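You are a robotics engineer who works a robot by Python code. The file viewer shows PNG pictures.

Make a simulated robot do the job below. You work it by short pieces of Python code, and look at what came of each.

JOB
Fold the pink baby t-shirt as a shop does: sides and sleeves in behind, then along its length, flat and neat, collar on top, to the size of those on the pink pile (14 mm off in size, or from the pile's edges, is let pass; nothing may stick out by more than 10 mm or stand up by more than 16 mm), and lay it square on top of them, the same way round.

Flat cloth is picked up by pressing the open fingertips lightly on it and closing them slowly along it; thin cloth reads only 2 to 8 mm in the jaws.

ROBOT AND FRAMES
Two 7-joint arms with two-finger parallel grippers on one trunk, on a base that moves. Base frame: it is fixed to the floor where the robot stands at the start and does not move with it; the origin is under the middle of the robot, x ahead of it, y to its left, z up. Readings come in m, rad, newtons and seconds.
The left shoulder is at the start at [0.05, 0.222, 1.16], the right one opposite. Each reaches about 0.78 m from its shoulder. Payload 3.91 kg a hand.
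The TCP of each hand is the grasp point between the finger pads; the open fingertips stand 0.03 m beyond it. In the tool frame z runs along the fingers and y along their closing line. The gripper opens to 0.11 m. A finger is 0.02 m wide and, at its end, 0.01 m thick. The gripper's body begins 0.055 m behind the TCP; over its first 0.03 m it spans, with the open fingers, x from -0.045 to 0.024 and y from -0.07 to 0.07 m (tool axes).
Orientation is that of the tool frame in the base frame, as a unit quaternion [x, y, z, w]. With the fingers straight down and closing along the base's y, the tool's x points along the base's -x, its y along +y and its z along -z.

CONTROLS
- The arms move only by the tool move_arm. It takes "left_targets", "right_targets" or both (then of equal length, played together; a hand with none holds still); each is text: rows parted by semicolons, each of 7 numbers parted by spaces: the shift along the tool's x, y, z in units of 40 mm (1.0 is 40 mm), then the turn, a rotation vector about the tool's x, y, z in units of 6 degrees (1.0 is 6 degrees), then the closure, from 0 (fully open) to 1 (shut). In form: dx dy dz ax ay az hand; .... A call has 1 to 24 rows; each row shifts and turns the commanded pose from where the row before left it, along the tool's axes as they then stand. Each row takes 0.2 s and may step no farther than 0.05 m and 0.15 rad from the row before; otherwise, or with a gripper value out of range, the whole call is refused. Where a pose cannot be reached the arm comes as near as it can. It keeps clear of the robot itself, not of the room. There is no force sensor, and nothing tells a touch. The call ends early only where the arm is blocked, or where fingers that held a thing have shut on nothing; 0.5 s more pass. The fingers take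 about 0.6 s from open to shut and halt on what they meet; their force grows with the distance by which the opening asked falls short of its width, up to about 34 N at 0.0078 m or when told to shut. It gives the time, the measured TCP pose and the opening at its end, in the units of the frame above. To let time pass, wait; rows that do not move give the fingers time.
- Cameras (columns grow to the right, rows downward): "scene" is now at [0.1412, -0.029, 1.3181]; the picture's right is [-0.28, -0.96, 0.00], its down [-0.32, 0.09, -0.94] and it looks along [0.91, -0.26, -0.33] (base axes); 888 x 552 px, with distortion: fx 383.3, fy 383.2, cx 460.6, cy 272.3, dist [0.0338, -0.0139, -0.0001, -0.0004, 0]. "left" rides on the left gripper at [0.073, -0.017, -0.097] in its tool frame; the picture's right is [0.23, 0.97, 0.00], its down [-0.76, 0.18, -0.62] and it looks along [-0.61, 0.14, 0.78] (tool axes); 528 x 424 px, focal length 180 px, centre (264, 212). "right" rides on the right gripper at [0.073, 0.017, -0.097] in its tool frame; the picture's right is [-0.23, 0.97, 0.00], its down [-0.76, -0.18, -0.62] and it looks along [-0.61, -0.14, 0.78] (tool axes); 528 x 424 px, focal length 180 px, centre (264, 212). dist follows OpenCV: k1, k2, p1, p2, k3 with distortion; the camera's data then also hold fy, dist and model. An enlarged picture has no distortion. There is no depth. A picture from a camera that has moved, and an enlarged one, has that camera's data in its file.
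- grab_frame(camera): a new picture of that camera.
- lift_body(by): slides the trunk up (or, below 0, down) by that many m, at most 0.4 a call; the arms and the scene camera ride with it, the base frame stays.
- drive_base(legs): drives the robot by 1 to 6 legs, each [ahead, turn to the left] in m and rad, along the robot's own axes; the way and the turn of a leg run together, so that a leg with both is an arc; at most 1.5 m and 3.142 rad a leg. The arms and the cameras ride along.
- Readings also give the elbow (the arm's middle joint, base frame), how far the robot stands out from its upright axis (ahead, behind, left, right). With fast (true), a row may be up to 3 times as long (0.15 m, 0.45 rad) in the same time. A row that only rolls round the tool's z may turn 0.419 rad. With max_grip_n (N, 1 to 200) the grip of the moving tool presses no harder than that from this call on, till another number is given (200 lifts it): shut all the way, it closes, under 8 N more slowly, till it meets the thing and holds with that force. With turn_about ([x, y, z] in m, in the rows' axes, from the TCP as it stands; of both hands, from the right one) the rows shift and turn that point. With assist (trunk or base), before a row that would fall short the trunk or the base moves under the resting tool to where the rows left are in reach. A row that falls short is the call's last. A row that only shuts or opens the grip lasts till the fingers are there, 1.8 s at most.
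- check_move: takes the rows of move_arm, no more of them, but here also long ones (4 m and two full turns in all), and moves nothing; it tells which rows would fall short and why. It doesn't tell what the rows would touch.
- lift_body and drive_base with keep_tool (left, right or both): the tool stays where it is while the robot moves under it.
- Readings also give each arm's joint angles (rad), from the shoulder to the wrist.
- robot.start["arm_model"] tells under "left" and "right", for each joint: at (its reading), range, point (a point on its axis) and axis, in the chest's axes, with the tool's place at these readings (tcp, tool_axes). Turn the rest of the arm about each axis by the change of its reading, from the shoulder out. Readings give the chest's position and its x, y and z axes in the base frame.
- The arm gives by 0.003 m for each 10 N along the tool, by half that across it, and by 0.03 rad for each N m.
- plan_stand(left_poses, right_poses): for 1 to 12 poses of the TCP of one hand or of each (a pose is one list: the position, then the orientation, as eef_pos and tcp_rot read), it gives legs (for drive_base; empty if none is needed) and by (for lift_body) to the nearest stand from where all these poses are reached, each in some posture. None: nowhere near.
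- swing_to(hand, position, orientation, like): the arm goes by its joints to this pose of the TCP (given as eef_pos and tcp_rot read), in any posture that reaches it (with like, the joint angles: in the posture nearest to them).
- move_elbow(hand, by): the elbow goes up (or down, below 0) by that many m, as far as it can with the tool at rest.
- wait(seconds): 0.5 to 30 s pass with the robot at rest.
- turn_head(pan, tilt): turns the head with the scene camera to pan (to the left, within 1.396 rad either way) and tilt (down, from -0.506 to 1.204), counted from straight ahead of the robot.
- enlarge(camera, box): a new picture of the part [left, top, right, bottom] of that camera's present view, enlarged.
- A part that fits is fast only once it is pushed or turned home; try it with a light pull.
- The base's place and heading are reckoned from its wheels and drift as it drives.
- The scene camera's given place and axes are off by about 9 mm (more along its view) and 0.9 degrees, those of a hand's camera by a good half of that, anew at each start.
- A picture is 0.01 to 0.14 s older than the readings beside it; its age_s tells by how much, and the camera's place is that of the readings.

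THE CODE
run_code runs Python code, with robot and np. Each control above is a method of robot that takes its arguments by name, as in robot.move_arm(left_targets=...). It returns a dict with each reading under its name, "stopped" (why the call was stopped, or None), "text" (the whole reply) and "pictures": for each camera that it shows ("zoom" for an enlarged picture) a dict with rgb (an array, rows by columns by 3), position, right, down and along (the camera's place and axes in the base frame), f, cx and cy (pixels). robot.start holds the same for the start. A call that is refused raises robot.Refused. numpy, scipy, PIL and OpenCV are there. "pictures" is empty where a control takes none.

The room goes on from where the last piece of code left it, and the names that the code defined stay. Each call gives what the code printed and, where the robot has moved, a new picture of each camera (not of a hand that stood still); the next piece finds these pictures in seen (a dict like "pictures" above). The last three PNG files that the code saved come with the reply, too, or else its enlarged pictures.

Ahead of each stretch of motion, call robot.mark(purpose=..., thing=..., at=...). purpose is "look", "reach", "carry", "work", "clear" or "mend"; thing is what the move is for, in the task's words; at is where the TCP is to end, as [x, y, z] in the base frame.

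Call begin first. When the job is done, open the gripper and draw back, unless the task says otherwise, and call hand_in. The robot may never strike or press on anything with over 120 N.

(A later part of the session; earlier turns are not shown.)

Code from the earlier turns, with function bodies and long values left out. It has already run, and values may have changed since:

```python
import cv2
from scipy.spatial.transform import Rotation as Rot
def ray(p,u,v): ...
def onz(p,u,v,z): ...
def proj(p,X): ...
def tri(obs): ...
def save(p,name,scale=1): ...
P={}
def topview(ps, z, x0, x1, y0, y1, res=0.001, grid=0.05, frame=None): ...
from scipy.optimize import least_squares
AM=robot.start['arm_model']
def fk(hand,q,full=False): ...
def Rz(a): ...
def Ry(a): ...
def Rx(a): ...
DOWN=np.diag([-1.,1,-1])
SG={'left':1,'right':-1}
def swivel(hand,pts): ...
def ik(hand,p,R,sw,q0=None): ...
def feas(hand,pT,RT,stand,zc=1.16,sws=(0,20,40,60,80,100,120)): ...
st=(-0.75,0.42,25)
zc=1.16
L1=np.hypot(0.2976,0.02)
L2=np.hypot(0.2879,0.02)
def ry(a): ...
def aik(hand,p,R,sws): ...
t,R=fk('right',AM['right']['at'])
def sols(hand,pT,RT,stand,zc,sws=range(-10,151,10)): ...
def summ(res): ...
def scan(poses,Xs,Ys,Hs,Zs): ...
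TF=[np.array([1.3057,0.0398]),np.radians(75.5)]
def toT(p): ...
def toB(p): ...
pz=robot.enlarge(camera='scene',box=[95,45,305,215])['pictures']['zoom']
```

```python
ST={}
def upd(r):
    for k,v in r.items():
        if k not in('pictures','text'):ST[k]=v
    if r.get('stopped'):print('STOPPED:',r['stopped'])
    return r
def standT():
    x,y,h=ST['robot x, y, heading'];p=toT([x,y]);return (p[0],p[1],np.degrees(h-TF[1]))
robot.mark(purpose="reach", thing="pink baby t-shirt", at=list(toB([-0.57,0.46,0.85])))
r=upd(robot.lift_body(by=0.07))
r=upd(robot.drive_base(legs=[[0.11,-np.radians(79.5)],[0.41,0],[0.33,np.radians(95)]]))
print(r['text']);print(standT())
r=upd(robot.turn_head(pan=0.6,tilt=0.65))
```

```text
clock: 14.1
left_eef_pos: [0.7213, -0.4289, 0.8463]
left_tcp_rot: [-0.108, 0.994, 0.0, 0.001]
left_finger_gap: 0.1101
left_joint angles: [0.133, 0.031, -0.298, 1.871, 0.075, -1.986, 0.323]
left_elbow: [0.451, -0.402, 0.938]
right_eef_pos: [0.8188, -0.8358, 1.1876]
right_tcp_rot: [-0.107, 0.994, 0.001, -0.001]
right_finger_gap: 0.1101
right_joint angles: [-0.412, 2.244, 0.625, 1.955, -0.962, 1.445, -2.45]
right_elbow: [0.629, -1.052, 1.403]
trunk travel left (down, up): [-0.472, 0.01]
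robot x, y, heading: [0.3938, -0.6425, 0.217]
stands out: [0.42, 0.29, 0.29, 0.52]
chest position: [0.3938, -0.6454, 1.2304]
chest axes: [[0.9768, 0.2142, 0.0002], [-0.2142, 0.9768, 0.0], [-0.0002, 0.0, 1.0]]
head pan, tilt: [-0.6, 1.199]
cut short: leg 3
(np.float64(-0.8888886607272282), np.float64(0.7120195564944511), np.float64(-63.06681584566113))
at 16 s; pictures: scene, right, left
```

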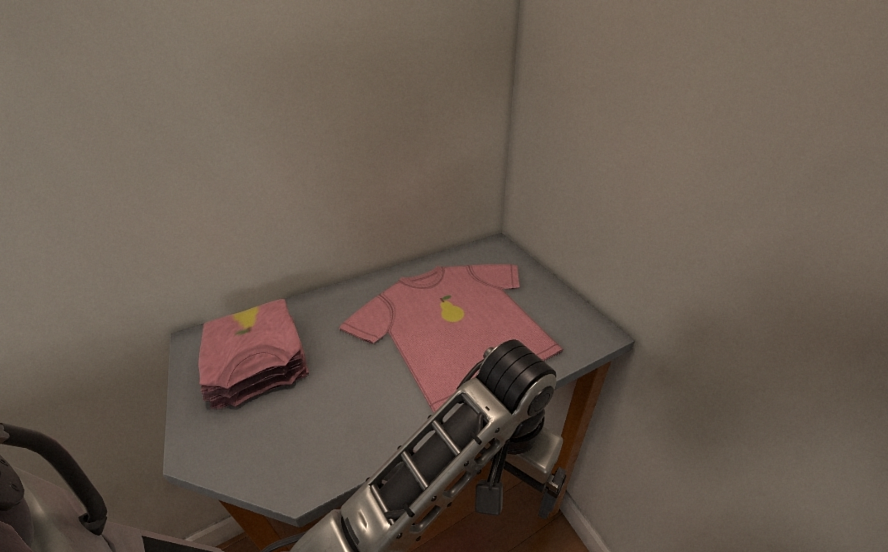

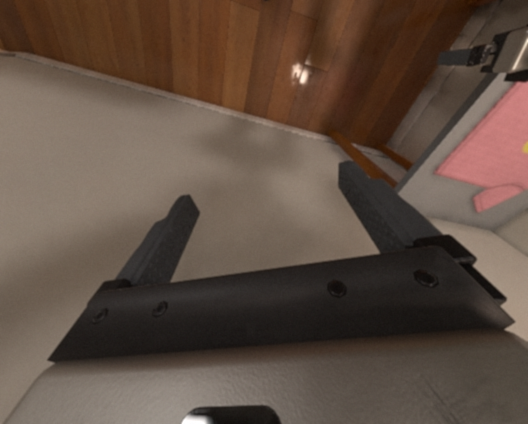

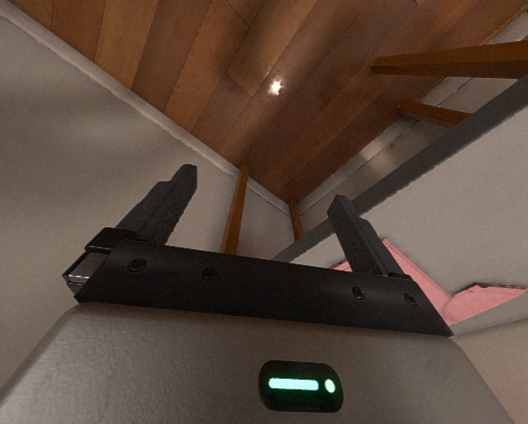

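```python
print(ST)
P['s3']=seen['scene'];P['l3']=seen['left'];P['r3']=seen['right']
P['z3_pile']=robot.enlarge(camera='scene',box=[150,280,380,423])['pictures']['zoom']
P['z3_shirt']=robot.enlarge(camera='scene',box=[330,220,650,419])['pictures']['zoom']
P['z3_tab']=robot.enlarge(camera='scene',box=[140,400,385,552])['pictures']['zoom']
```

```text
{'stopped': None, 'clock': 15.9, 'left_eef_pos': [0.7214, -0.4288, 0.8462], 'left_tcp_rot': [-0.108, 0.994, 0.0, 0.001], 'left_finger_gap': 0.1101, 'left_joint angles': [0.131, 0.033, -0.298, 1.873, 0.075, -1.986, 0.323], 'left_elbow': [0.451, -0.401, 0.938], 'right_eef_pos': [0.8192, -0.8357, 1.1875], 'right_tcp_rot': [-0.107, 0.994, 0.001, -0.001], 'right_finger_gap': 0.1101, 'right_joint angles': [-0.412, 2.244, 0.625, 1.955, -0.962, 1.445, -2.45], 'right_elbow': [0.63, -1.052, 1.403], 'trunk travel left (down, up)': [-0.472, 0.01], 'robot x, y, heading': [0.3939, -0.6425, 0.217], 'stands out': [0.42, 0.29, 0.29, 0.52], 'chest position': [0.3941, -0.6453, 1.2304], 'chest axes': [[0.9767, 0.2144, 0.0], [-0.2144, 0.9767, 0.0], [0.0, 0.0, 1.0]], 'head pan, tilt': [0.602, 0.649], 'cut short': 'leg 3'}
at 16 s; pictures: 018_zoom.png, 019_zoom.png, 020_zoom.png
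```

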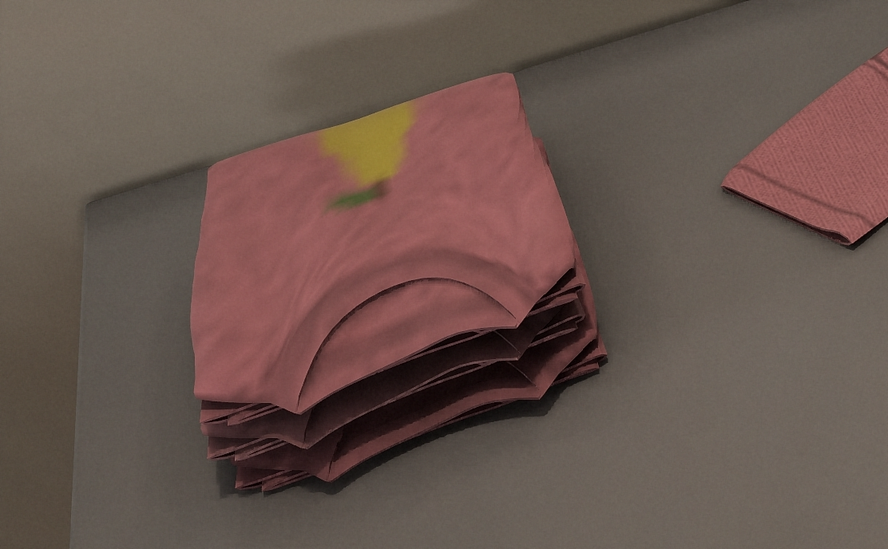

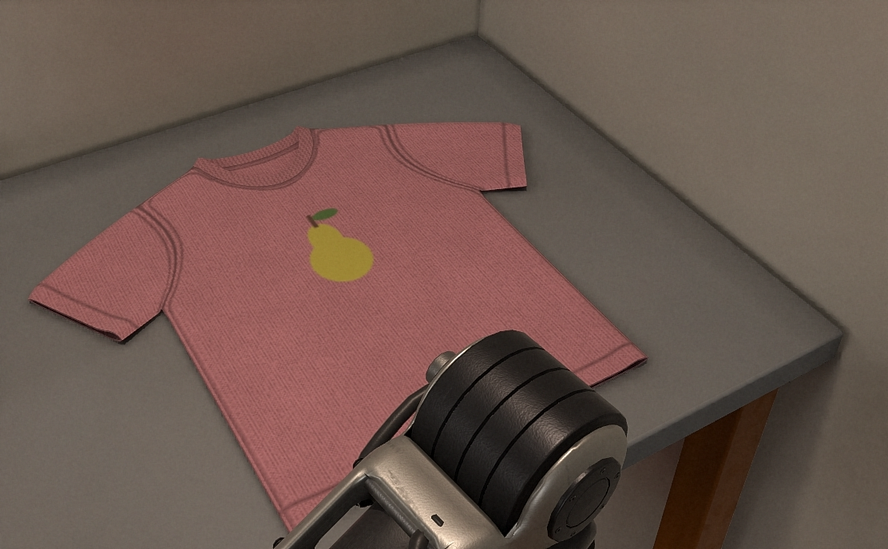

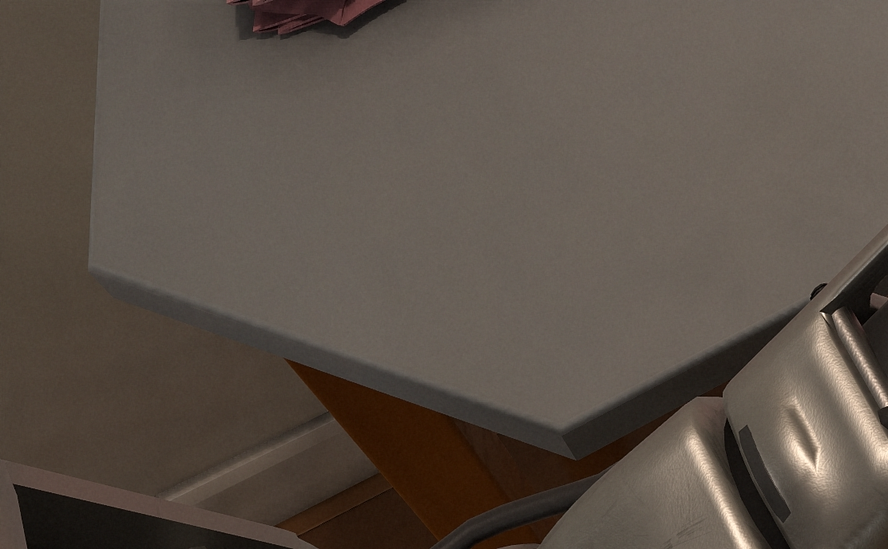

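```python
def cam_corr(p,c,od=None):
    # c: mount error (3 shift in cam axes, 3 rotvec in cam axes); od: (dx,dy,dth,cx,cy) stand error
    R=np.stack([p['right'],p['down'],p['along']],1);U,_,V=np.linalg.svd(R);R=U@V
    pos=p['position']+R@c[:3];R=R@Rot.from_rotvec(c[3:6]).as_matrix()
    if od is not None:
        Q=Rz(np.degrees(od[2]));c0=np.array([od[3],od[4],0]);pos=Q@(pos-c0)+c0+np.array([od[0],od[1],0]);R=Q@R
    q=dict(p);q.update(position=pos,right=R[:,0],down=R[:,1],along=R[:,2]);return q
INFO={k:('scene',0) for k in('s0','s1','s2','z_shirt','z_pile','z_tab','z_pile2')}
INFO.update({'r0':('right',0),'z_r':('right',0),'l0':('left',0),'l3':('left',1),'r3':('right',1)})
INFO.update({k:('scene',1) for k in('s3','z3_pile','z3_shirt','z3_tab')})
STANDS={0:(0,0),1:(0.394,-0.645)}
OBS={
'A':[('z_tab',261,444),('z3_tab',90,268),('z_r',200,56),('s2',343,196)],
'B':[('z_tab',712,127),('z3_tab',564,432),('z_r',40,183),('s2',416,86),('s0',539,517)],
'C':[('z_shirt',760,84),('z3_shirt',842,331)],
'D':[('z_shirt',110,49),('z3_shirt',479,36)],
'E':[('z3_pile',88,204),('z_r',494,68)],
'hemF':[('z_shirt',700,169),('z3_shirt',646,358),('s0',483.5,343)],
'hemN':[('z_shirt',714,429),('z_r',54,312),('l3',385,237),('s0',493,411)],
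'colN':[('z_shirt',73,287),('z3_shirt',198,157)],
'colF':[('z_shirt',113,206),('z3_shirt',301,127)],
'stem':[('z_shirt',281,254),('z3_shirt',308,216)],
'leaf':[('z_shirt',293,243),('z3_shirt',325,214)],
'pitF':[('z_shirt',378,151),('z3_shirt',481,191)],
'pitN':[('z_shirt',314,398),('z3_shirt',163,309)],
'slN1':[('z_shirt',172,486),('z3_shirt',29,298)],
'slF1':[('z_shirt',316,88),('z3_shirt',521,125)],
'pcL':[('z_pile',645,325),('z3_pile',301,413)],
'pcR':[('z_pile',681,155),('z3_pile',517,327)],
'psL':[('z_pile',556,388),('z3_pile',194,393),('z_r',287,143)],
'pleaf':[('z_pile',360,216),('z3_pile',352,200),('z_r',331,206)],
'pbL':[('z_pile',657,405),('z3_pile',329,481)],
'pbR':[('z_pile',696,234),('z3_pile',541,399)],
}
DZ={k:(0,0.0005) for k in 'ABCDE'};DZ.update({k:(0.004,0.002) for k in('hemF','hemN','stem','leaf','pitF','pitN','slN1','slF1')})
KNOWN=[]  # (pic,u,v,xyz in that stand's told frame,sigma px)
ZT_PRIOR=[0.77,0.03]
CI={'scene':0,'left':1,'right':2}
def BA(verbose=True):
    global CAL,OD,LM,ZT
    names=list(OBS);ns=len(STANDS)-1
    def unpack(x):
        cal={k:x[6*i:6*i+6] for k,i in CI.items()}
        od={0:None};od.update({s:np.r_[x[18+3*(s-1):21+3*(s-1)],STANDS[s]] for s in range(1,ns+1)})
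        return cal,od,x[18+3*ns],dict(zip(names,x[19+3*ns:].reshape(-1,3)))
    def f(x,show=False):
        cal,od,zt,lm=unpack(x);res=[]
        C={k:cam_corr(P[k],cal[c],od[s]) for k,(c,s) in INFO.items()}
        for n in names:
            for k,u,v in OBS[n]:
                e=proj(C[k],lm[n])[0]-[u,v];sg=2.0 if (k[0]=='z' or INFO[k][0]!='scene') else 1.0
                res+=list(e/sg)
                if show and np.abs(e/sg).max()>1.5:print('  resid',n,k,e)
            if n in DZ:res.append((lm[n][2]-zt-DZ[n][0])/DZ[n][1])
        for k,u,v,X,sg in KNOWN:
            e=proj(cam_corr(P[k],cal[INFO[k][0]]),X)[0]-[u,v];res+=list(e/sg)
            if show:print('  known',k,e)
        for k in CI:
            s=1 if k=='scene' else 0.55
            res+=list(cal[k]/np.array([0.005,0.005,0.008,0.01,0.01,0.01])/s)
        for s in range(1,ns+1):res+=list(od[s][:3]/[0.02,0.02,0.03])
        res.append((zt-ZT_PRIOR[0])/ZT_PRIOR[1])
        return np.array(res)
    x0=np.r_[np.zeros(18+3*ns),0.77,np.concatenate([onz(P[OBS[n][0][0]],*OBS[n][0][1:],0.78) for n in names])]
    r=least_squares(f,x0,loss='soft_l1',x_scale=0.01)
    CAL,OD,ZT,LM=unpack(r.x)
    if verbose:
        f(r.x,True);cov=np.linalg.inv(r.jac.T@r.jac);print('cost',r.cost,'zt',ZT,'+-',np.sqrt(cov[18+3*ns,18+3*ns]));print(CAL);print(OD)
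BA()
TF=[LM['D'][:2].copy(),np.arctan2(*(LM['C']-LM['B'])[[1,0]])+np.pi/2];print(TF,np.degrees(TF[1]))
for n in LM:print(n,toT(LM[n]))
```

```text
resid A z_tab [0.3947 4.3299]
  resid D z3_shirt [-3.8107 -3.2729]
  resid psL z3_pile [-0.1703  4.5536]
cost 18.45985001038408 zt 0.8006571438340347 +- 0.005683810784116977
{'scene': array([ 0.0058, -0.0062,  0.0086, -0.0007,  0.012 ,  0.012 ]), 'left': array([-0.    , -0.0003,  0.0001,  0.0002, -0.    , -0.0001]), 'right': array([ 0.0022,  0.0001,  0.003 , -0.    ,  0.0025,  0.0004])}
{0: None, 1: array([ 0.0061,  0.0029, -0.0095,  0.394 , -0.645 ])}
[array([1.2412, 0.0137]), np.float64(1.3022790780781757)] 74.61509492206727
A [-0.3117  0.7791  0.8009]
B [-0.461   0.6301  0.8003]
C [-0.461   0.0018  0.8007]
D [0.     0.     0.8005]
E [-0.0015  0.7793  0.8006]
hemF [-0.4158  0.142   0.8061]
hemN [-0.4158  0.4093  0.8042]
colN [-0.0597  0.3223  0.8047]
colF [-0.0579  0.2243  0.8011]
stem [-0.1713  0.2744  0.8053]
leaf [-0.1762  0.2618  0.8055]
pitF [-0.2114  0.1379  0.8039]
pitN [-0.2116  0.4109  0.805 ]
slN1 [-0.155   0.4912  0.8055]
slF1 [-0.1579  0.0581  0.8061]
pcL [-0.2476  0.6791  0.8517]
pcR [-0.2482  0.5947  0.8557]
psL [-0.2234  0.7148  0.8575]
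pleaf [-0.1374  0.6476  0.8601]
pbL [-0.2513  0.6819  0.8118]
pbR [-0.254   0.5963  0.8149]
at 16 s; pictures: none, as the robot has not moved
```

```python
P['zl3']=robot.enlarge(camera='left',box=[310,160,528,335])['pictures']['zoom']
P['zr3']=robot.enlarge(camera='right',box=[350,50,528,240])['pictures']['zoom']
P['z3_lh']=robot.enlarge(camera='scene',box=[450,420,610,530])['pictures']['zoom']
print(P['zl3']['rgb'].shape,P['zr3']['rgb'].shape,P['z3_lh']['rgb'].shape)
```

```text
(424, 528, 3) (424, 528, 3) (549, 888, 3)
at 16 s; pictures: 021_zoom.png, 022_zoom.png, 023_zoom.png
```

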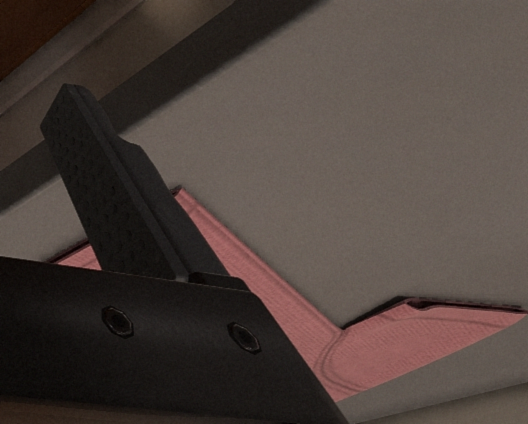

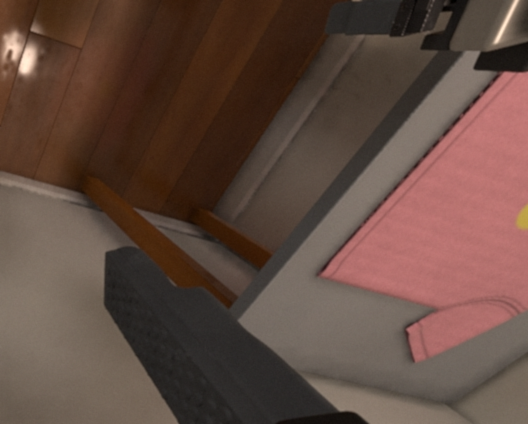

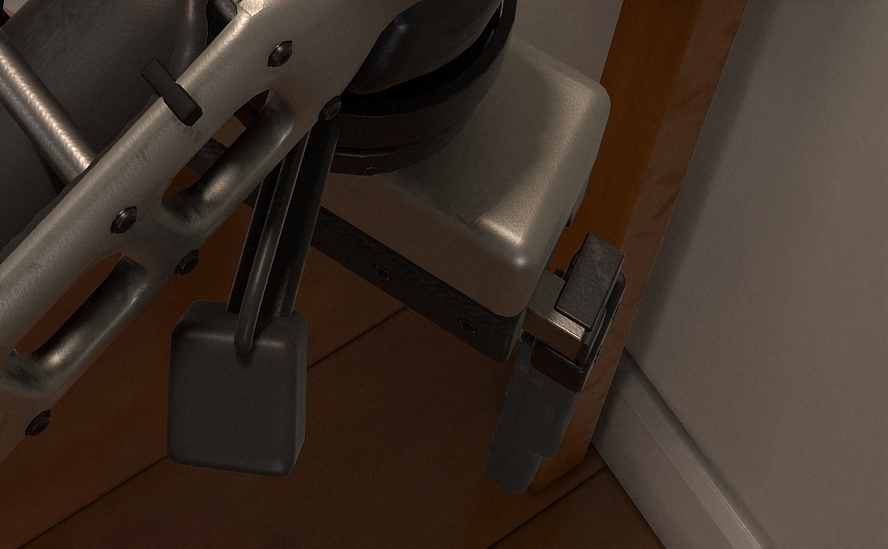

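```python
INFO.update({'zl3':('left',1),'zr3':('right',1),'z3_lh':('scene',1)})
OBS['hemN']=[o for o in OBS['hemN'] if o[0]!='l3']+[('zl3',180,187)]
OBS['pitN'].append(('zl3',342,330));OBS['hemF'].append(('zr3',321,275));OBS['pitF'].append(('zr3',437,309));OBS['slF1'].append(('zr3',416,361));OBS['D'].append(('zr3',449,404))
BA()
for n in ('hemN','pitN','hemF','pitF'):
    print(n,tri([(P[k],u,v) for k,u,v in OBS[n] if INFO[k][1]==1]))
print(tri([(P['z3_shirt'],646,358),(P['zr3'],321,275)]))
def pose(h,src=None):
    s=src or ST
    return np.array(s[h+'_eef_pos'],float),Rot.from_quat(s[h+'_tcp_rot']).as_matrix()
def draw_fingers(p,h,src=None,img=None):
    s=src or ST;t,R=pose(h,s);g=s[h+'_finger_gap']/2
    im=np.clip(p['rgb']*1.8,0,255).astype(np.uint8) if img is None else img
    for sg in(1,-1):
        pts=np.array([[x,sg*y,0.03] for x,y in((-.01,g),(.01,g),(.01,g+.01),(-.01,g+.01))])@R.T+t
        cv2.polylines(im,[np.round(proj(p,pts)*16).astype(np.int32)],True,(0,255,0),1,cv2.LINE_AA,4)
    return im
save(draw_fingers(P['z3_lh'],'left'),'a.png');save(draw_fingers(P['l3'],'left'),'b.png',2);save(draw_fingers(P['s1'],'right',robot.start)[:300,560:],'c.png',3)
```

```text
resid A z_tab [0.5316 4.414 ]
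  resid D z3_shirt [-1.8777 -3.3011]
  resid psL z3_pile [-0.1375  4.7068]
cost 20.75313005182286 zt 0.8006954067824076 +- 0.004826689842870995
{'scene': array([ 0.0061, -0.0064,  0.0089,  0.0001,  0.0117,  0.0113]), 'left': array([-0.0001,  0.0001,  0.0003,  0.    , -0.0004,  0.0002]), 'right': array([ 0.0025,  0.0005,  0.0036, -0.0001,  0.0013, -0.0004])}
{0: None, 1: array([ 0.0065,  0.0021, -0.0094,  0.394 , -0.645 ])}
hemN (array([ 0.7329, -0.2655,  0.7946]), [1.593609004856925e-16])
pitN (array([ 0.7696, -0.0778,  0.8033]), [0.00860958860574997, 0.008609588605750113])
hemF (array([ 0.9877, -0.3347,  0.7947]), [0.004987516836498395, 0.004987516836498484])
pitF (array([ 1.0497, -0.1267,  0.7841]), [0.0045983365718832905, 0.004598336571883373])
(array([ 0.9877, -0.3347,  0.7947]), [0.004987516836498395, 0.004987516836498484])
at 16 s; pictures: a.png, b.png, c.png
```

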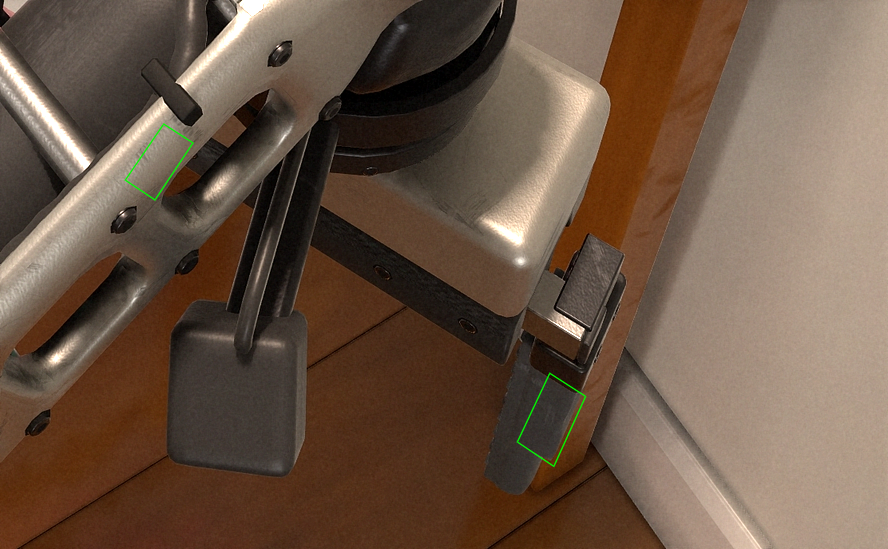

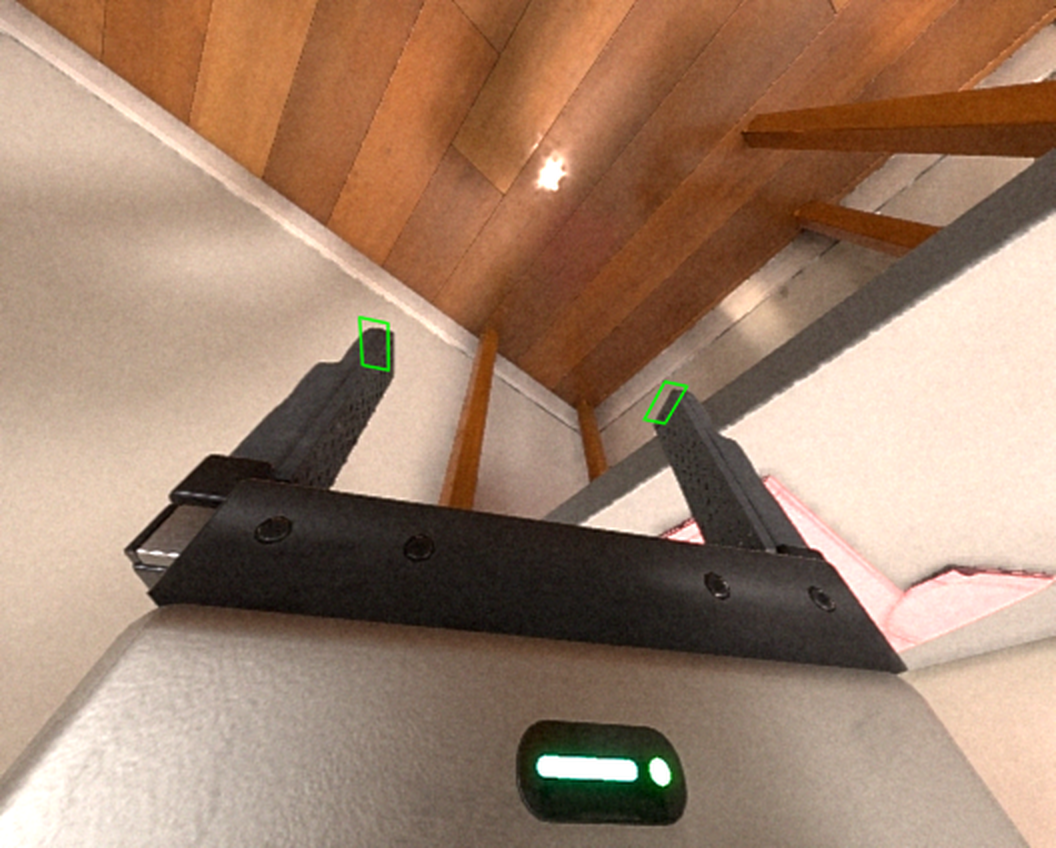

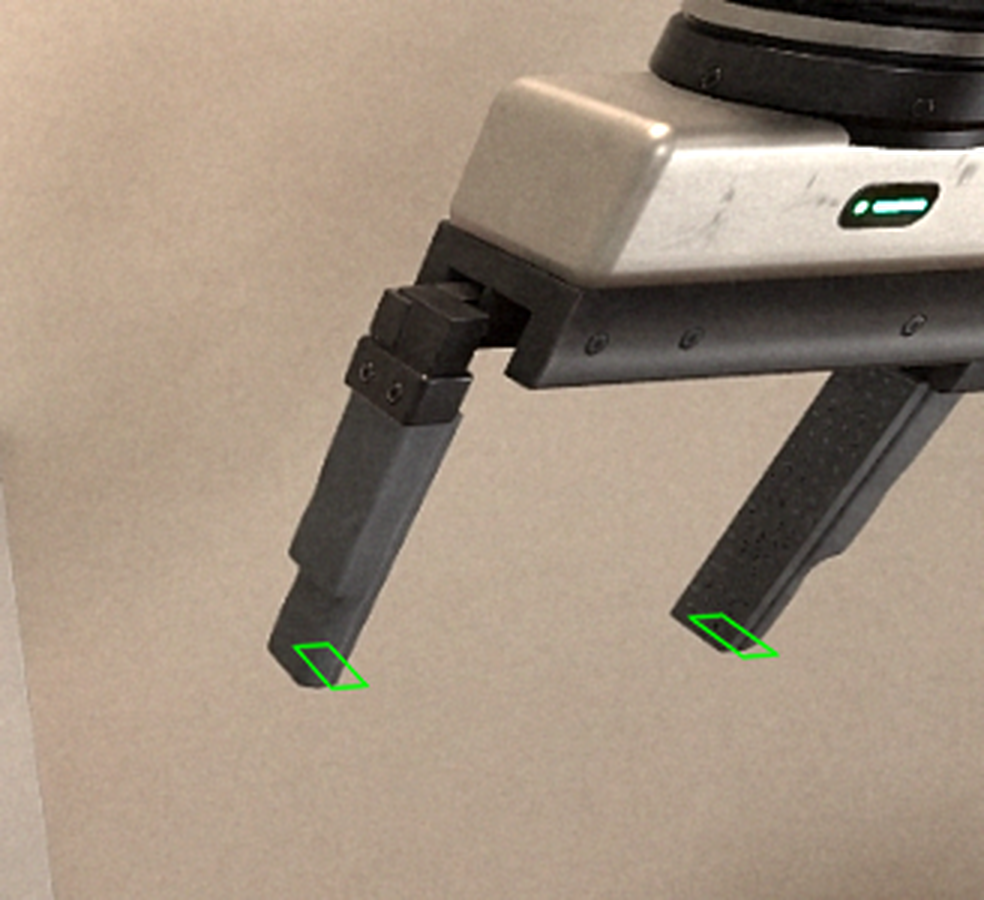

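```python
P['zl3f']=robot.enlarge(camera='left',box=[165,100,365,260])['pictures']['zoom']
P['zr3f']=robot.enlarge(camera='right',box=[165,100,365,260])['pictures']['zoom']
INFO.update({'zl3f':('left',1),'zr3f':('right',1)})
ST3=dict(ST)
save(draw_fingers(P['zl3f'],'left'),'a.png',2);save(draw_fingers(P['zr3f'],'right'),'b.png',2)
```

```text
at 16 s; pictures: a.png, b.png
```

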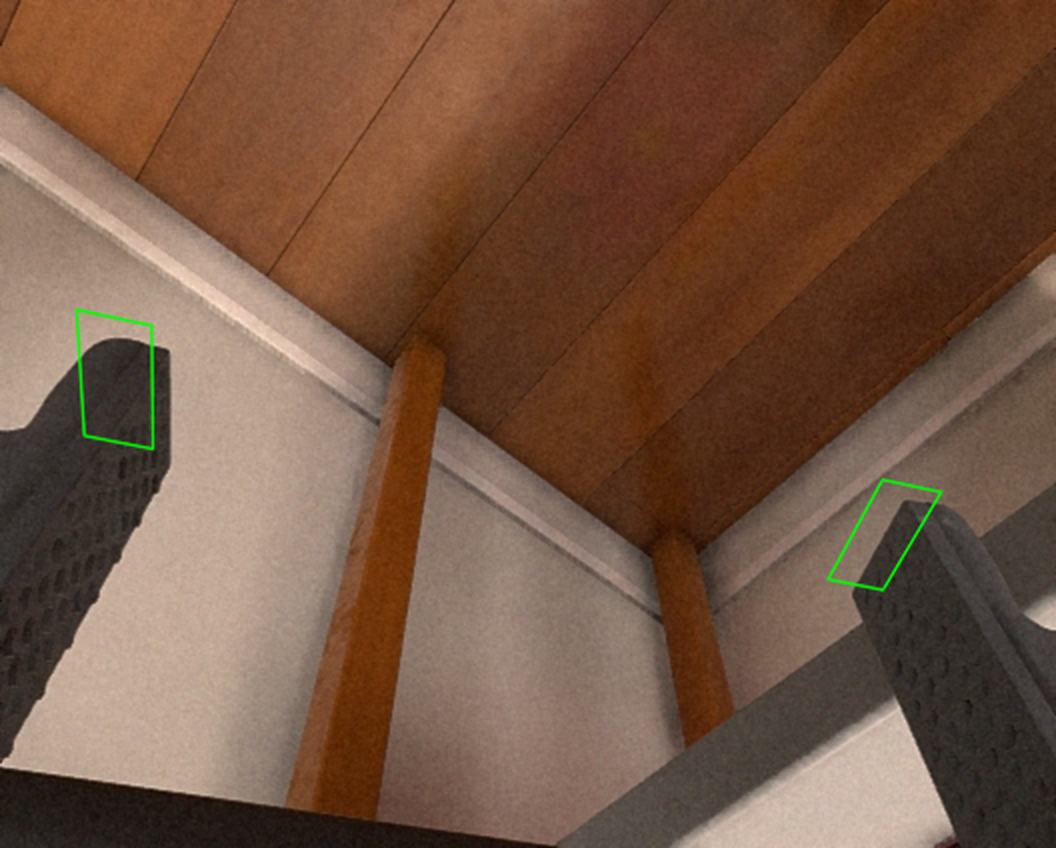

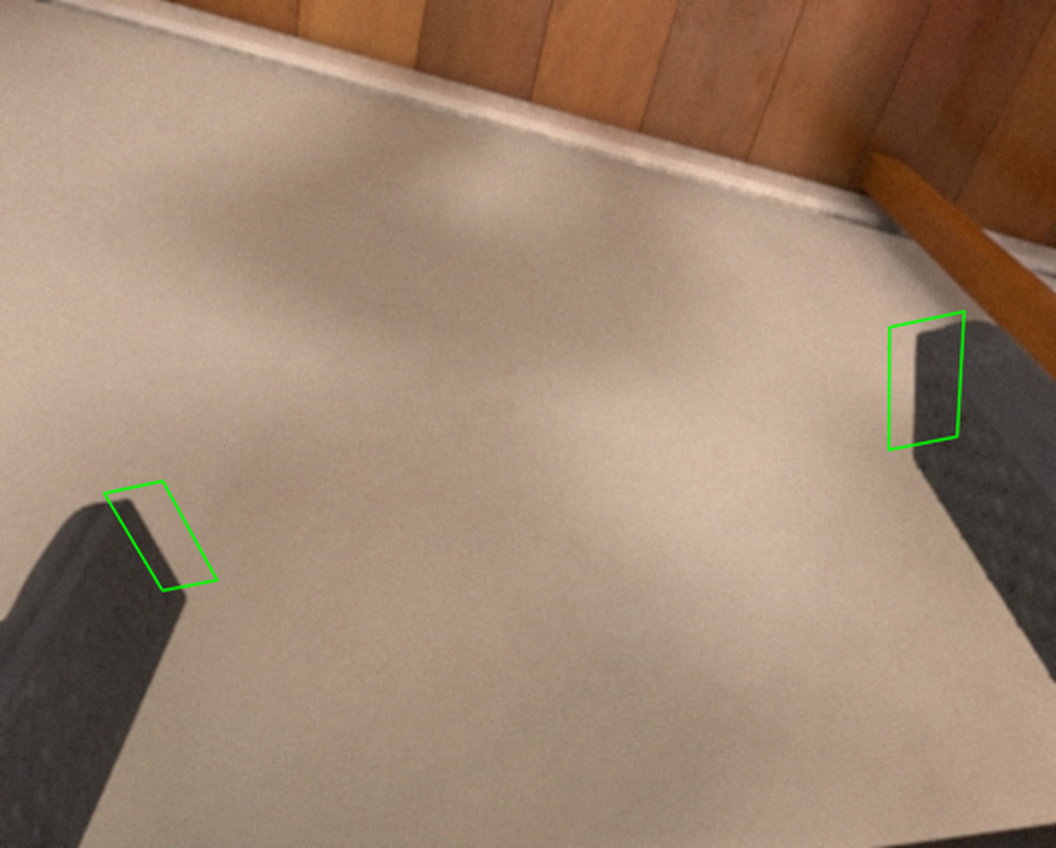

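```python
def tip(h,src,x,sg,outer=False):
    t,R=pose(h,src);g=src[h+'_finger_gap']/2
    return t+R@np.array([x,sg*(g+(0.009 if outer else 0)),0.03])
def toolpt(p,h,xyz):
    # point given in the tool frame, expressed through the told camera pose (avoids rounding of the told tool pose)
    s=1 if h=='left' else -1
    Rc=np.stack([p['right'],p['down'],p['along']],1)
    Rt=RT_CAM[h];return p['position']+Rc@Rt.T@(np.array(xyz)-PT_CAM[h])
RT_CAM={};PT_CAM={}
for h,k in(('left','l0'),('right','r0')):
    R=np.array(AM[h]['tool_axes']).T;t=np.array(robot.start[h+'_eef_pos']);p=P[k]
    RT_CAM[h]=R.T@np.stack([p['right'],p['down'],p['along']],1);PT_CAM[h]=R.T@(p['position']-t);print(PT_CAM[h])
w=0.0095
KNOWN=[]
for k,h,pts in(('zl3f','left',[(170,349,w,-1),(171,468,-w,-1),(904,501,w,1),(852,595,-w,1)]),('zr3f','right',[(129,498,w,-1),(186,598,-w,-1),(917,333,w,1),(913,458,-w,1)])):
    for u,v,x,sg in pts: KNOWN.append((k,u/2,v/2,toolpt(P[k],h,[x,sg*0.055,0.03]),1.0))
s=robot.start
KNOWN+=[('s1',649.3,216,tip('right',s,-w,1,True),1.2),('s1',659.3,228.3,tip('right',s,w,1,True),1.2),('s1',670,228.7,tip('right',s,w,1),1.2),
        ('s1',783.7,204,tip('right',s,-w,-1),1.2),('s1',800.7,217.3,tip('right',s,w,-1),1.2),('z3_lh',485,478,tip('left',ST3,w,-1),4),('z3_lh',521,498,tip('left',ST3,w,-1,True),4)]
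import inspect
def BA(verbose=True):
    global CAL,OD,LM,ZT
    names=list(OBS);ns=len(STANDS)-1
    def unpack(x):
        cal={k:x[6*i:6*i+6] for k,i in CI.items()}
        od={0:None};od.update({s:np.r_[x[18+3*(s-1):21+3*(s-1)],STANDS[s]] for s in range(1,ns+1)})
        return cal,od,x[18+3*ns],dict(zip(names,x[19+3*ns:].reshape(-1,3)))
    def f(x,show=False):
        cal,od,zt,lm=unpack(x);res=[]
        C={k:cam_corr(P[k],cal[c],od[s]) for k,(c,s) in INFO.items()}
        for n in names:
            for k,u,v in OBS[n]:
                e=proj(C[k],lm[n])[0]-[u,v];sg=2.0 if (k[0]=='z' or INFO[k][0]!='scene') else 1.0
                res+=list(e/sg)
                if show and np.abs(e/sg).max()>1.5:print('  resid',n,k,e)
            if n in DZ:res.append((lm[n][2]-zt-DZ[n][0])/DZ[n][1])
        for k,u,v,X,sg in KNOWN:
            e=proj(cam_corr(P[k],cal[INFO[k][0]]),X)[0]-[u,v];res+=list(e/sg)
            if show and np.abs(e/sg).max()>1.5:print('  known',k,e)
        for k in CI:
            s=1 if k=='scene' else 0.7
            res+=list(cal[k]/np.array([0.006,0.006,0.012,0.012,0.012,0.012])/s)
        for s in range(1,ns+1):res+=list(od[s][:3]/[0.02,0.02,0.03])
        res.append((zt-ZT_PRIOR[0])/ZT_PRIOR[1])
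        return np.array(res)
    x0=np.r_[np.zeros(18+3*ns),0.79,np.concatenate([onz(P[OBS[n][0][0]],*OBS[n][0][1:],0.79) for n in names])]
    r=least_squares(f,x0,x_scale=0.01)
    r=least_squares(f,r.x,loss='soft_l1',x_scale=0.01,f_scale=1.5)
    CAL,OD,ZT,LM=unpack(r.x)
    if verbose:
        f(r.x,True);cov=np.linalg.inv(r.jac.T@r.jac);print('cost',r.cost,'zt',ZT,'+-',np.sqrt(cov[18+3*ns,18+3*ns]));print(CAL);print(OD)
BA()
TF=[LM['D'][:2].copy(),np.arctan2(*(LM['C']-LM['B'])[[1,0]])+np.pi/2];print(TF,np.degrees(TF[1]))
for n in LM:print(n,toT(LM[n]))
```

```text
[ 0.0732 -0.017  -0.0965]
[ 0.0735  0.0174 -0.0966]
  resid A z_tab [0.1229 4.4167]
  resid B z3_tab [-3.3817 -1.3381]
  resid B z_r [-1.286   3.3974]
  resid D z3_shirt [-1.7653 -3.8889]
  resid psL z3_pile [-0.2213  4.7366]
  known s1 [ 1.8615 -0.2245]
cost 29.41822171713442 zt 0.7938632273165127 +- 0.0023330210137945642
{'scene': array([ 0.01  , -0.0038,  0.0113, -0.0001,  0.0085,  0.0124]), 'left': array([-0.0025, -0.0027,  0.0016,  0.0041, -0.0041,  0.0025]), 'right': array([ 0.0004, -0.0038,  0.0111, -0.0032,  0.004 ,  0.0014])}
{0: None, 1: array([ 0.0086, -0.0025, -0.0081,  0.394 , -0.645 ])}
[array([1.2513, 0.0132]), np.float64(1.3045730386729568)] 74.74652918251755
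A [-0.3141  0.7866  0.794 ]
B [-0.4645  0.6365  0.7933]
C [-0.4645  0.0043  0.7939]
D [0.     0.     0.7936]
E [-0.0025  0.7868  0.7939]
hemF [-0.4189  0.1461  0.8003]
hemN [-0.419   0.4139  0.797 ]
colN [-0.0605  0.3267  0.7987]
colF [-0.0587  0.2282  0.7952]
stem [-0.1728  0.2783  0.7987]
leaf [-0.1777  0.2655  0.7989]
pitF [-0.2133  0.1413  0.7976]
pitN [-0.2134  0.4157  0.7986]
slN1 [-0.1563  0.4965  0.799 ]
slF1 [-0.1597  0.0623  0.8006]
pcL [-0.2497  0.6857  0.8453]
pcR [-0.2503  0.6006  0.8493]
psL [-0.2253  0.7218  0.8511]
pleaf [-0.1388  0.6541  0.854 ]
pbL [-0.2533  0.6886  0.8051]
pbR [-0.256   0.6024  0.8081]
at 16 s; pictures: none, as the robot has not moved
```

```python
def CC(k): return cam_corr(P[k],CAL[INFO[k][0]],OD[INFO[k][1]])
a=topview([CC('s1'),CC('z_pile')],0.853,-0.30,-0.02,0.54,0.78,res=0.0004,grid=0.02,frame=TF)
b=topview([CC('s3'),CC('z3_pile')],0.853,-0.30,-0.02,0.54,0.78,res=0.0004,grid=0.02,frame=TF)
save(np.hstack([a,b]),'pile_top.png')
a=topview([CC('s1'),CC('z_shirt')],0.798,-0.48,0.02,0.0,0.55,res=0.0008,grid=0.05,frame=TF)
b=topview([CC('s3'),CC('z3_shirt')],0.798,-0.48,0.02,0.0,0.55,res=0.0008,grid=0.05,frame=TF)
save(np.hstack([a,b]),'shirt_top.png')
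```

```text
at 16 s; pictures: pile_top.png, shirt_top.png
```

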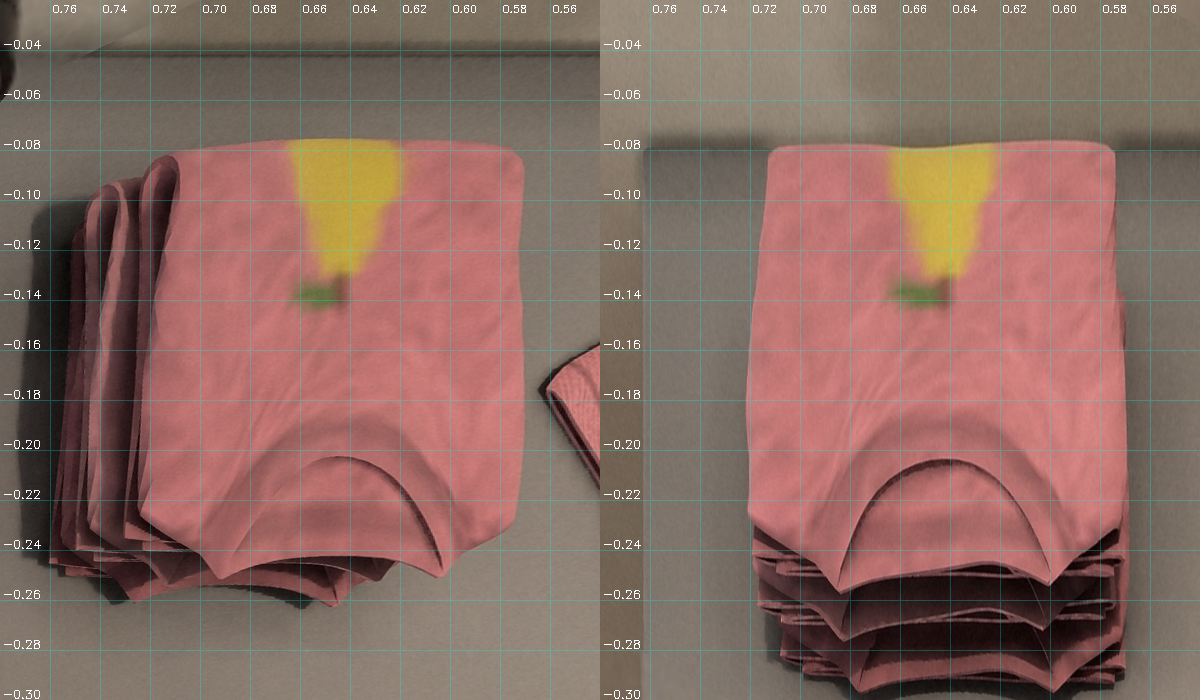

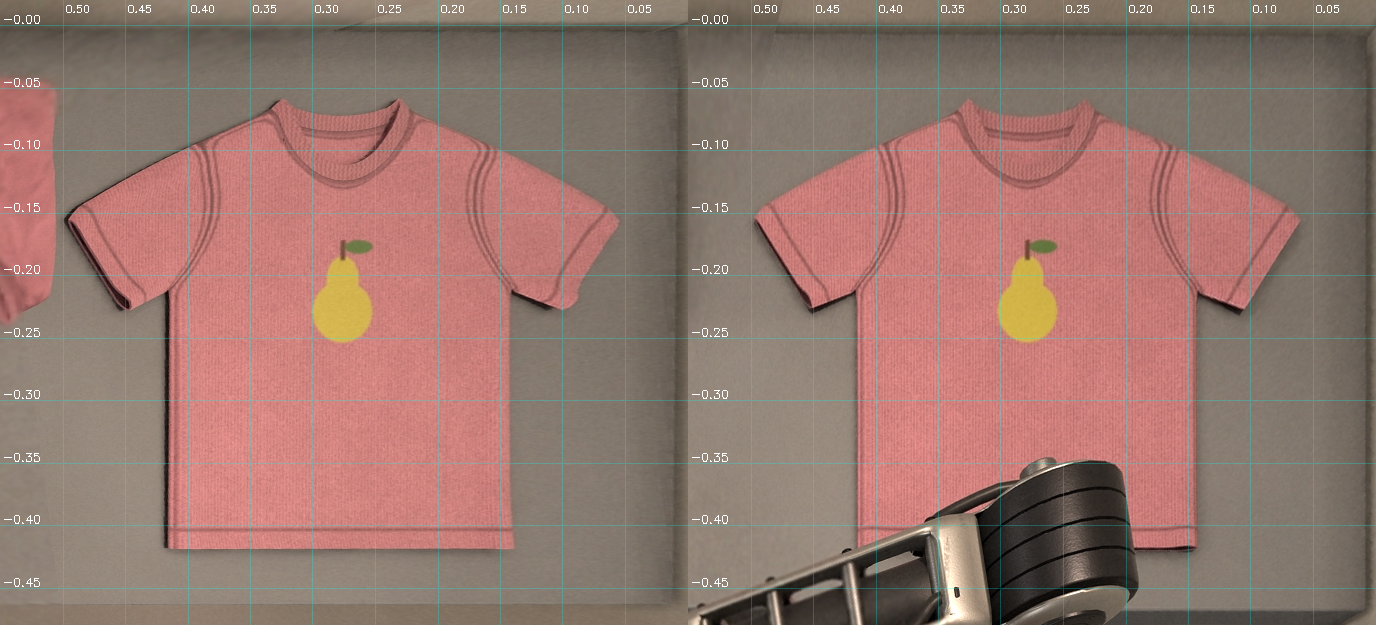

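```python
_aik=aik
def aik(hand,p,R,sws):
    o=_aik(hand,p,R,sws)
    if hand=='right':
        for r in o:r[1][[2,4,6]]*=-1
    return [r for r in o if r[1][0]<2.2 or r[1][1]>1.3]
def show(hand,p,R,st,zc,sws=(0,30,60,90,120)):
    rs=sols(hand,p,R,st,zc,sws);print(' ',hand,np.round(p,3),'D%.3f'%rs[0][4] if rs else '--')
    for sw,q,E,mg,D in rs:print('     ',sw,np.round(q,2),'E',np.round(E,2))
print(standT())
st=(-0.735,0.46,-58);zc=1.16
print('grip');show('left',[-0.108,0.201,0.824],DOWN,st,zc,(0,30,60));show('right',[-0.405,0.201,0.824],DOWN,st,zc)
def scanp(poses,Xs,Ys,Hs,Zs):
    for X in Xs:
      for Y in Ys:
        for H in Hs:
          for Z in Zs:
            o=[]
            for h,p,Rs in poses:
                for i,R in enumerate(Rs):
                    r=sols(h,p,R,(X,Y,H),Z)
                    if r:o.append('%d:'%i+summ(r));break
                else:break
            else: print(X,Y,H,Z,o)
pit=[Ry(-a)@DOWN for a in(0,15,30,45)]
print('hang');scanp([('left',[-0.17,0.2,1.125],pit),('right',[-0.467,0.2,1.125],pit)],(-0.735,-0.79),(0.46,0.56,0.62),(-58,),(1.16,1.23))
lay=[Rx(-30)@Ry(-a)@DOWN for a in(0,15,30)]
print('lay');scanp([('left',[-0.17,0.47,0.83],lay),('right',[-0.467,0.47,0.83],lay)],(-0.74,-0.79,-0.85),(0.62,0.68,0.74),(-68,-58,-48,-38),(1.23,))
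```

```text
(np.float64(-0.8581244055859174), np.float64(0.6546665836287967), np.float64(-62.31334502817868))
grip
  left [-0.108  0.201  0.824] D0.550
      0 [ 0.86  0.25  0.21  0.85  0.   -1.73  0.68] E [-0.33  0.38  0.99]
      30 [ 0.87  0.46 -0.27  0.85  0.51 -1.68  0.89] E [-0.3   0.42  1.  ]
      30 [ 0.87  0.46 -0.27  0.85 -2.64  1.68 -2.25] E [-0.3   0.42  1.  ]
      60 [ 0.99  0.64 -0.82  0.85  0.99 -1.53  1.05] E [-0.27  0.44  1.04]
      60 [ 0.99  0.64 -0.82  0.85 -2.15  1.53 -2.09] E [-0.27  0.44  1.04]
  right [-0.405  0.201  0.824] D0.523
      30 [ 0.79 -0.35 -1.02  1.08  0.51 -1.77  0.07] E [-0.69  0.19  0.97]
      60 [ 1.05 -0.25 -1.4   1.08  0.98 -1.58  0.27] E [-0.69  0.14  1.02]
      60 [ 1.05 -0.25 -1.4   1.08 -2.16  1.58 -2.87] E [-0.69  0.14  1.02]
      90 [ 1.32 -0.26 -1.78  1.08  1.42 -1.33  0.37] E [-0.67  0.12  1.09]
      90 [ 1.32 -0.26 -1.78  1.08 -1.72  1.33 -2.77] E [-0.67  0.12  1.09]
      120 [ 1.57 -0.36 -2.16  1.08  1.88 -1.06  0.35] E [-0.65  0.13  1.15]
      120 [ 1.57 -0.36 -2.16  1.08 -1.26  1.06 -2.79] E [-0.65  0.13  1.15]
hang
-0.735 0.46 -58 1.16 ['0:80..130 D0.51', '0:110..120 D0.47']
-0.735 0.46 -58 1.23 ['0:70..130 D0.49', '0:120..130 D0.45']
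-0.735 0.56 -58 1.16 ['0:60..140 D0.58', '0:80..120 D0.50']
-0.735 0.56 -58 1.23 ['0:50..140 D0.57', '0:70..130 D0.48']
-0.735 0.62 -58 1.16 ['2:-10..140 D0.57', '0:80..130 D0.53']
-0.735 0.62 -58 1.23 ['2:-10..140 D0.56', '0:70..140 D0.51']
-0.79 0.46 -58 1.16 ['0:80..120 D0.55', '0:80..120 D0.52']
-0.79 0.46 -58 1.23 ['0:60..130 D0.53', '0:70..130 D0.50']
-0.79 0.56 -58 1.16 ['1:-10..140 D0.58', '0:80..140 D0.55']
-0.79 0.56 -58 1.23 ['1:-10..140 D0.57', '0:60..150 D0.53']
-0.79 0.62 -58 1.16 ['3:-10..140 D0.57', '0:70..150 D0.57']
-0.79 0.62 -58 1.23 ['3:-10..140 D0.57', '0:50..150 D0.56']
lay
-0.74 0.62 -68 1.23 ['0:-10..150 D0.43', '2:40..70 D0.45']
-0.74 0.62 -58 1.23 ['0:-10..130 D0.45', '1:40..70 D0.47']
-0.74 0.62 -48 1.23 ['0:-10..130 D0.47', '0:40..80 D0.49']
-0.74 0.62 -38 1.23 ['0:-10..130 D0.50', '0:60..110 D0.46']
-0.74 0.68 -68 1.23 ['0:-10..130 D0.44', '1:40..80 D0.48']
-0.74 0.68 -58 1.23 ['0:-10..130 D0.47', '0:30..80 D0.50']
-0.74 0.68 -48 1.23 ['0:-10..130 D0.49', '0:30..110 D0.47']
-0.74 0.68 -38 1.23 ['0:-10..140 D0.53', '0:50..130 D0.45']
-0.74 0.74 -68 1.23 ['0:-10..130 D0.47', '0:40..50 D0.52']
-0.74 0.74 -58 1.23 ['0:-10..130 D0.49', '0:30..100 D0.49']
-0.74 0.74 -48 1.23 ['0:-10..140 D0.52', '0:30..130 D0.47']
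-0.74 0.74 -38 1.23 ['0:-10..140 D0.56', '0:10..130 D0.44']
-0.79 0.62 -58 1.23 ['0:-10..130 D0.49', '2:40..70 D0.48']
-0.79 0.62 -48 1.23 ['0:-10..140 D0.51', '1:40..80 D0.49']
-0.79 0.62 -38 1.23 ['0:-10..140 D0.54', '0:30..90 D0.50']
-0.79 0.68 -68 1.23 ['0:-10..130 D0.48', '2:40..80 D0.49']
-0.79 0.68 -58 1.23 ['0:-10..140 D0.51', '1:30..80 D0.50']
-0.79 0.68 -48 1.23 ['0:-10..140 D0.53', '0:30..90 D0.52']
-0.79 0.68 -38 1.23 ['0:-10..140 D0.57', '0:30..120 D0.49']
-0.79 0.74 -68 1.23 ['0:-10..140 D0.51', '1:50..50 D0.52']
-0.79 0.74 -58 1.23 ['0:-10..140 D0.53', '1:30..100 D0.50']
-0.79 0.74 -48 1.23 ['0:-10..140 D0.56', '0:20..120 D0.51']
-0.79 0.74 -38 1.23 ['1:-10..140 D0.56', '0:20..130 D0.48']
-0.85 0.62 -48 1.23 ['0:-10..130 D0.56', '2:40..80 D0.51']
-0.85 0.62 -38 1.23 ['1:-10..140 D0.55', '1:30..90 D0.52']
-0.85 0.68 -58 1.23 ['0:-10..140 D0.55', '2:30..70 D0.52']
-0.85 0.68 -48 1.23 ['0:-10..140 D0.58', '1:30..80 D0.53']
-0.85 0.68 -38 1.23 ['1:-10..140 D0.58', '0:30..100 D0.54']
-0.85 0.74 -58 1.23 ['0:-10..150 D0.58', '2:30..100 D0.52']
-0.85 0.74 -48 1.23 ['1:-10..140 D0.57', '1:20..110 D0.52']
at 16 s; pictures: none, as the robot has not moved
```

```python
from scipy.interpolate import PchipInterpolator
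TF0=[TF[0].copy(),TF[1]]
LMT={n:toT(LM[n]) for n in LM}
od=OD[1];Q=Rz(np.degrees(od[2]))[:2,:2];c0=od[3:5]
TF=[Q.T@(TF0[0]-c0-od[:2])+c0,TF0[1]-od[2]]
print(TF,standT())
def RTB(): return Rz(np.degrees(TF[1]))
def poseT(h):
    p,R=pose(h);return toT(p),RTB().T@R
def gapc(g): return float(np.clip(1-g/0.11,0,1))
GC={'left':0.0,'right':0.0}
def sample(start,wps,n,ease=True,ts=None):
    ps=np.array([start[0]]+[w[0] for w in wps],float);Rs=[start[1]]+[w[1] for w in wps];cs=np.array([start[2]]+[w[2] for w in wps],float)
    rv=np.array([Rot.from_matrix(Rs[0].T@R).as_rotvec() for R in Rs])
    if ts is None:
        d=[max(np.linalg.norm(ps[i+1]-ps[i]),0.25*np.linalg.norm(rv[i+1]-rv[i]),1e-4) for i in range(len(wps))];ts=np.r_[0,np.cumsum(d)]
    ts=np.array(ts,float)/ts[-1]
    u=np.arange(1,n+1)/n
    if ease:u=0.45*u+0.55*(0.5-0.5*np.cos(np.pi*u))
    f=PchipInterpolator(ts,np.c_[ps,rv,cs])(u)
    return [(r[:3],Rs[0]@Rot.from_rotvec(r[3:6]).as_matrix(),float(np.clip(r[6],0,1))) for r in f]
def rows_of(start,seq):
    p,R=start[0],start[1];out=[]
    for q,S,c in seq:
        d=R.T@(q-p)/0.04;a=Rot.from_matrix(R.T@S).as_rotvec()/np.radians(6)
        out.append(' '.join('%.4f'%v for v in np.r_[d,a,c]));p,R=q,S
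    return ';'.join(out)
def plan(n,left=None,right=None,ease=True,ts=None,starts=None):
    kw={};seqs={}
    for h,w in(('left',left),('right',right)):
        if w is None:continue
        s=(starts or {}).get(h) or (*poseT(h),GC[h])
        w=[(np.array(a,float),b,c) for a,b,c in w]
        seqs[h]=sample(s,w,n,ease,ts);kw[h+'_targets']=rows_of(s,seqs[h])
    return kw,seqs
def status():
    print('stand',np.round(standT(),3),'zc',ST['chest position'][2],'out',ST['stands out'],'t',ST['clock'])
    for h in('left','right'):
        p,R=poseT(h);q=np.array(ST[h+'_joint angles'])
        print(h,np.round(p,4),'z',np.round(R[:,2],3),'y',np.round(R[:,1],3),'gap',ST[h+'_finger_gap'],'E',np.round(toT(ST[h+'_elbow']),3),'sw %.0f'%swivel(h,fk(h,q,True)[2]),q)
CMD={}
def go(n,left=None,right=None,ease=True,ts=None,starts=None,check=True,dry=False,quiet=False,**extra):
    kw,seqs=plan(n,left,right,ease,ts,starts)
    if check or dry:
        c=robot.check_move(**kw)
        if dry or 'every row is in reach' not in c['text']:
            print('CHECK:',c['text'])
            if dry:return None
            raise RuntimeError('not in reach')
    r=upd(robot.move_arm(**kw,**extra))
    for h in seqs:GC[h]=seqs[h][-1][2];CMD[h]=seqs[h][-1]
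    extra_lines=[l for l in r['text'].split('\n') if not l.startswith(('clock','left_','right_','trunk','robot x','stands','chest','head'))]
    if extra_lines:print(extra_lines)
    if not quiet:status()
    return r
for X in(-0.74,-0.72,-0.70):
  for Y in(0.46,0.49,0.52):
    for H in(-62,-56,-50):
        l=sols('left',[-0.108,0.201,0.824],DOWN,(X,Y,H),1.15,(30,));r=sols('right',[-0.405,0.201,0.824],DOWN,(X,Y,H),1.15,(70,))
        if l and r:print(X,Y,H,'DL %.3f'%l[0][4],'right j2 %.2f'%r[0][1][1],'E',np.round(r[0][2],2),'D %.2f'%r[0][4])
```

```text
[array([1.2373, 0.0225]), np.float64(1.3127179097357875)] (np.float64(-0.8582422867468342), np.float64(0.6457146525658652), np.float64(-62.78001176475711))
-0.74 0.46 -62 DL 0.539 right j2 -0.36 E [-0.69  0.15  1.04] D 0.54
-0.74 0.46 -56 DL 0.558 right j2 -0.21 E [-0.68  0.12  1.04] D 0.52
-0.74 0.46 -50 DL 0.579 right j2 -0.07 E [-0.67  0.1   1.03] D 0.50
-0.74 0.49 -62 DL 0.557 right j2 -0.34 E [-0.69  0.17  1.04] D 0.54
-0.74 0.49 -56 DL 0.577 right j2 -0.18 E [-0.69  0.14  1.04] D 0.52
-0.74 0.52 -62 DL 0.576 right j2 -0.33 E [-0.69  0.2   1.05] D 0.55
-0.72 0.46 -62 DL 0.524 right j2 -0.27 E [-0.68  0.13  1.04] D 0.52
-0.72 0.46 -56 DL 0.543 right j2 -0.14 E [-0.68  0.11  1.03] D 0.50
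-0.72 0.49 -62 DL 0.543 right j2 -0.25 E [-0.69  0.16  1.04] D 0.53
-0.72 0.49 -56 DL 0.563 right j2 -0.10 E [-0.68  0.13  1.03] D 0.51
-0.72 0.52 -62 DL 0.562 right j2 -0.23 E [-0.69  0.18  1.04] D 0.53
-0.72 0.52 -56 DL 0.583 right j2 -0.08 E [-0.69  0.15  1.03] D 0.51
-0.7 0.46 -62 DL 0.509 right j2 -0.20 E [-0.68  0.12  1.03] D 0.50
-0.7 0.46 -56 DL 0.529 right j2 -0.07 E [-0.67  0.09  1.03] D 0.48
-0.7 0.49 -62 DL 0.528 right j2 -0.17 E [-0.69  0.14  1.03] D 0.51
-0.7 0.49 -56 DL 0.549 right j2 -0.03 E [-0.68  0.12  1.03] D 0.49
-0.7 0.49 -50 DL 0.570 right j2 0.10 E [-0.67  0.1   1.02] D 0.47
-0.7 0.52 -62 DL 0.549 right j2 -0.15 E [-0.69  0.17  1.03] D 0.52
-0.7 0.52 -56 DL 0.569 right j2 -0.00 E [-0.69  0.14  1.03] D 0.50
at 16 s; pictures: none, as the robot has not moved
```

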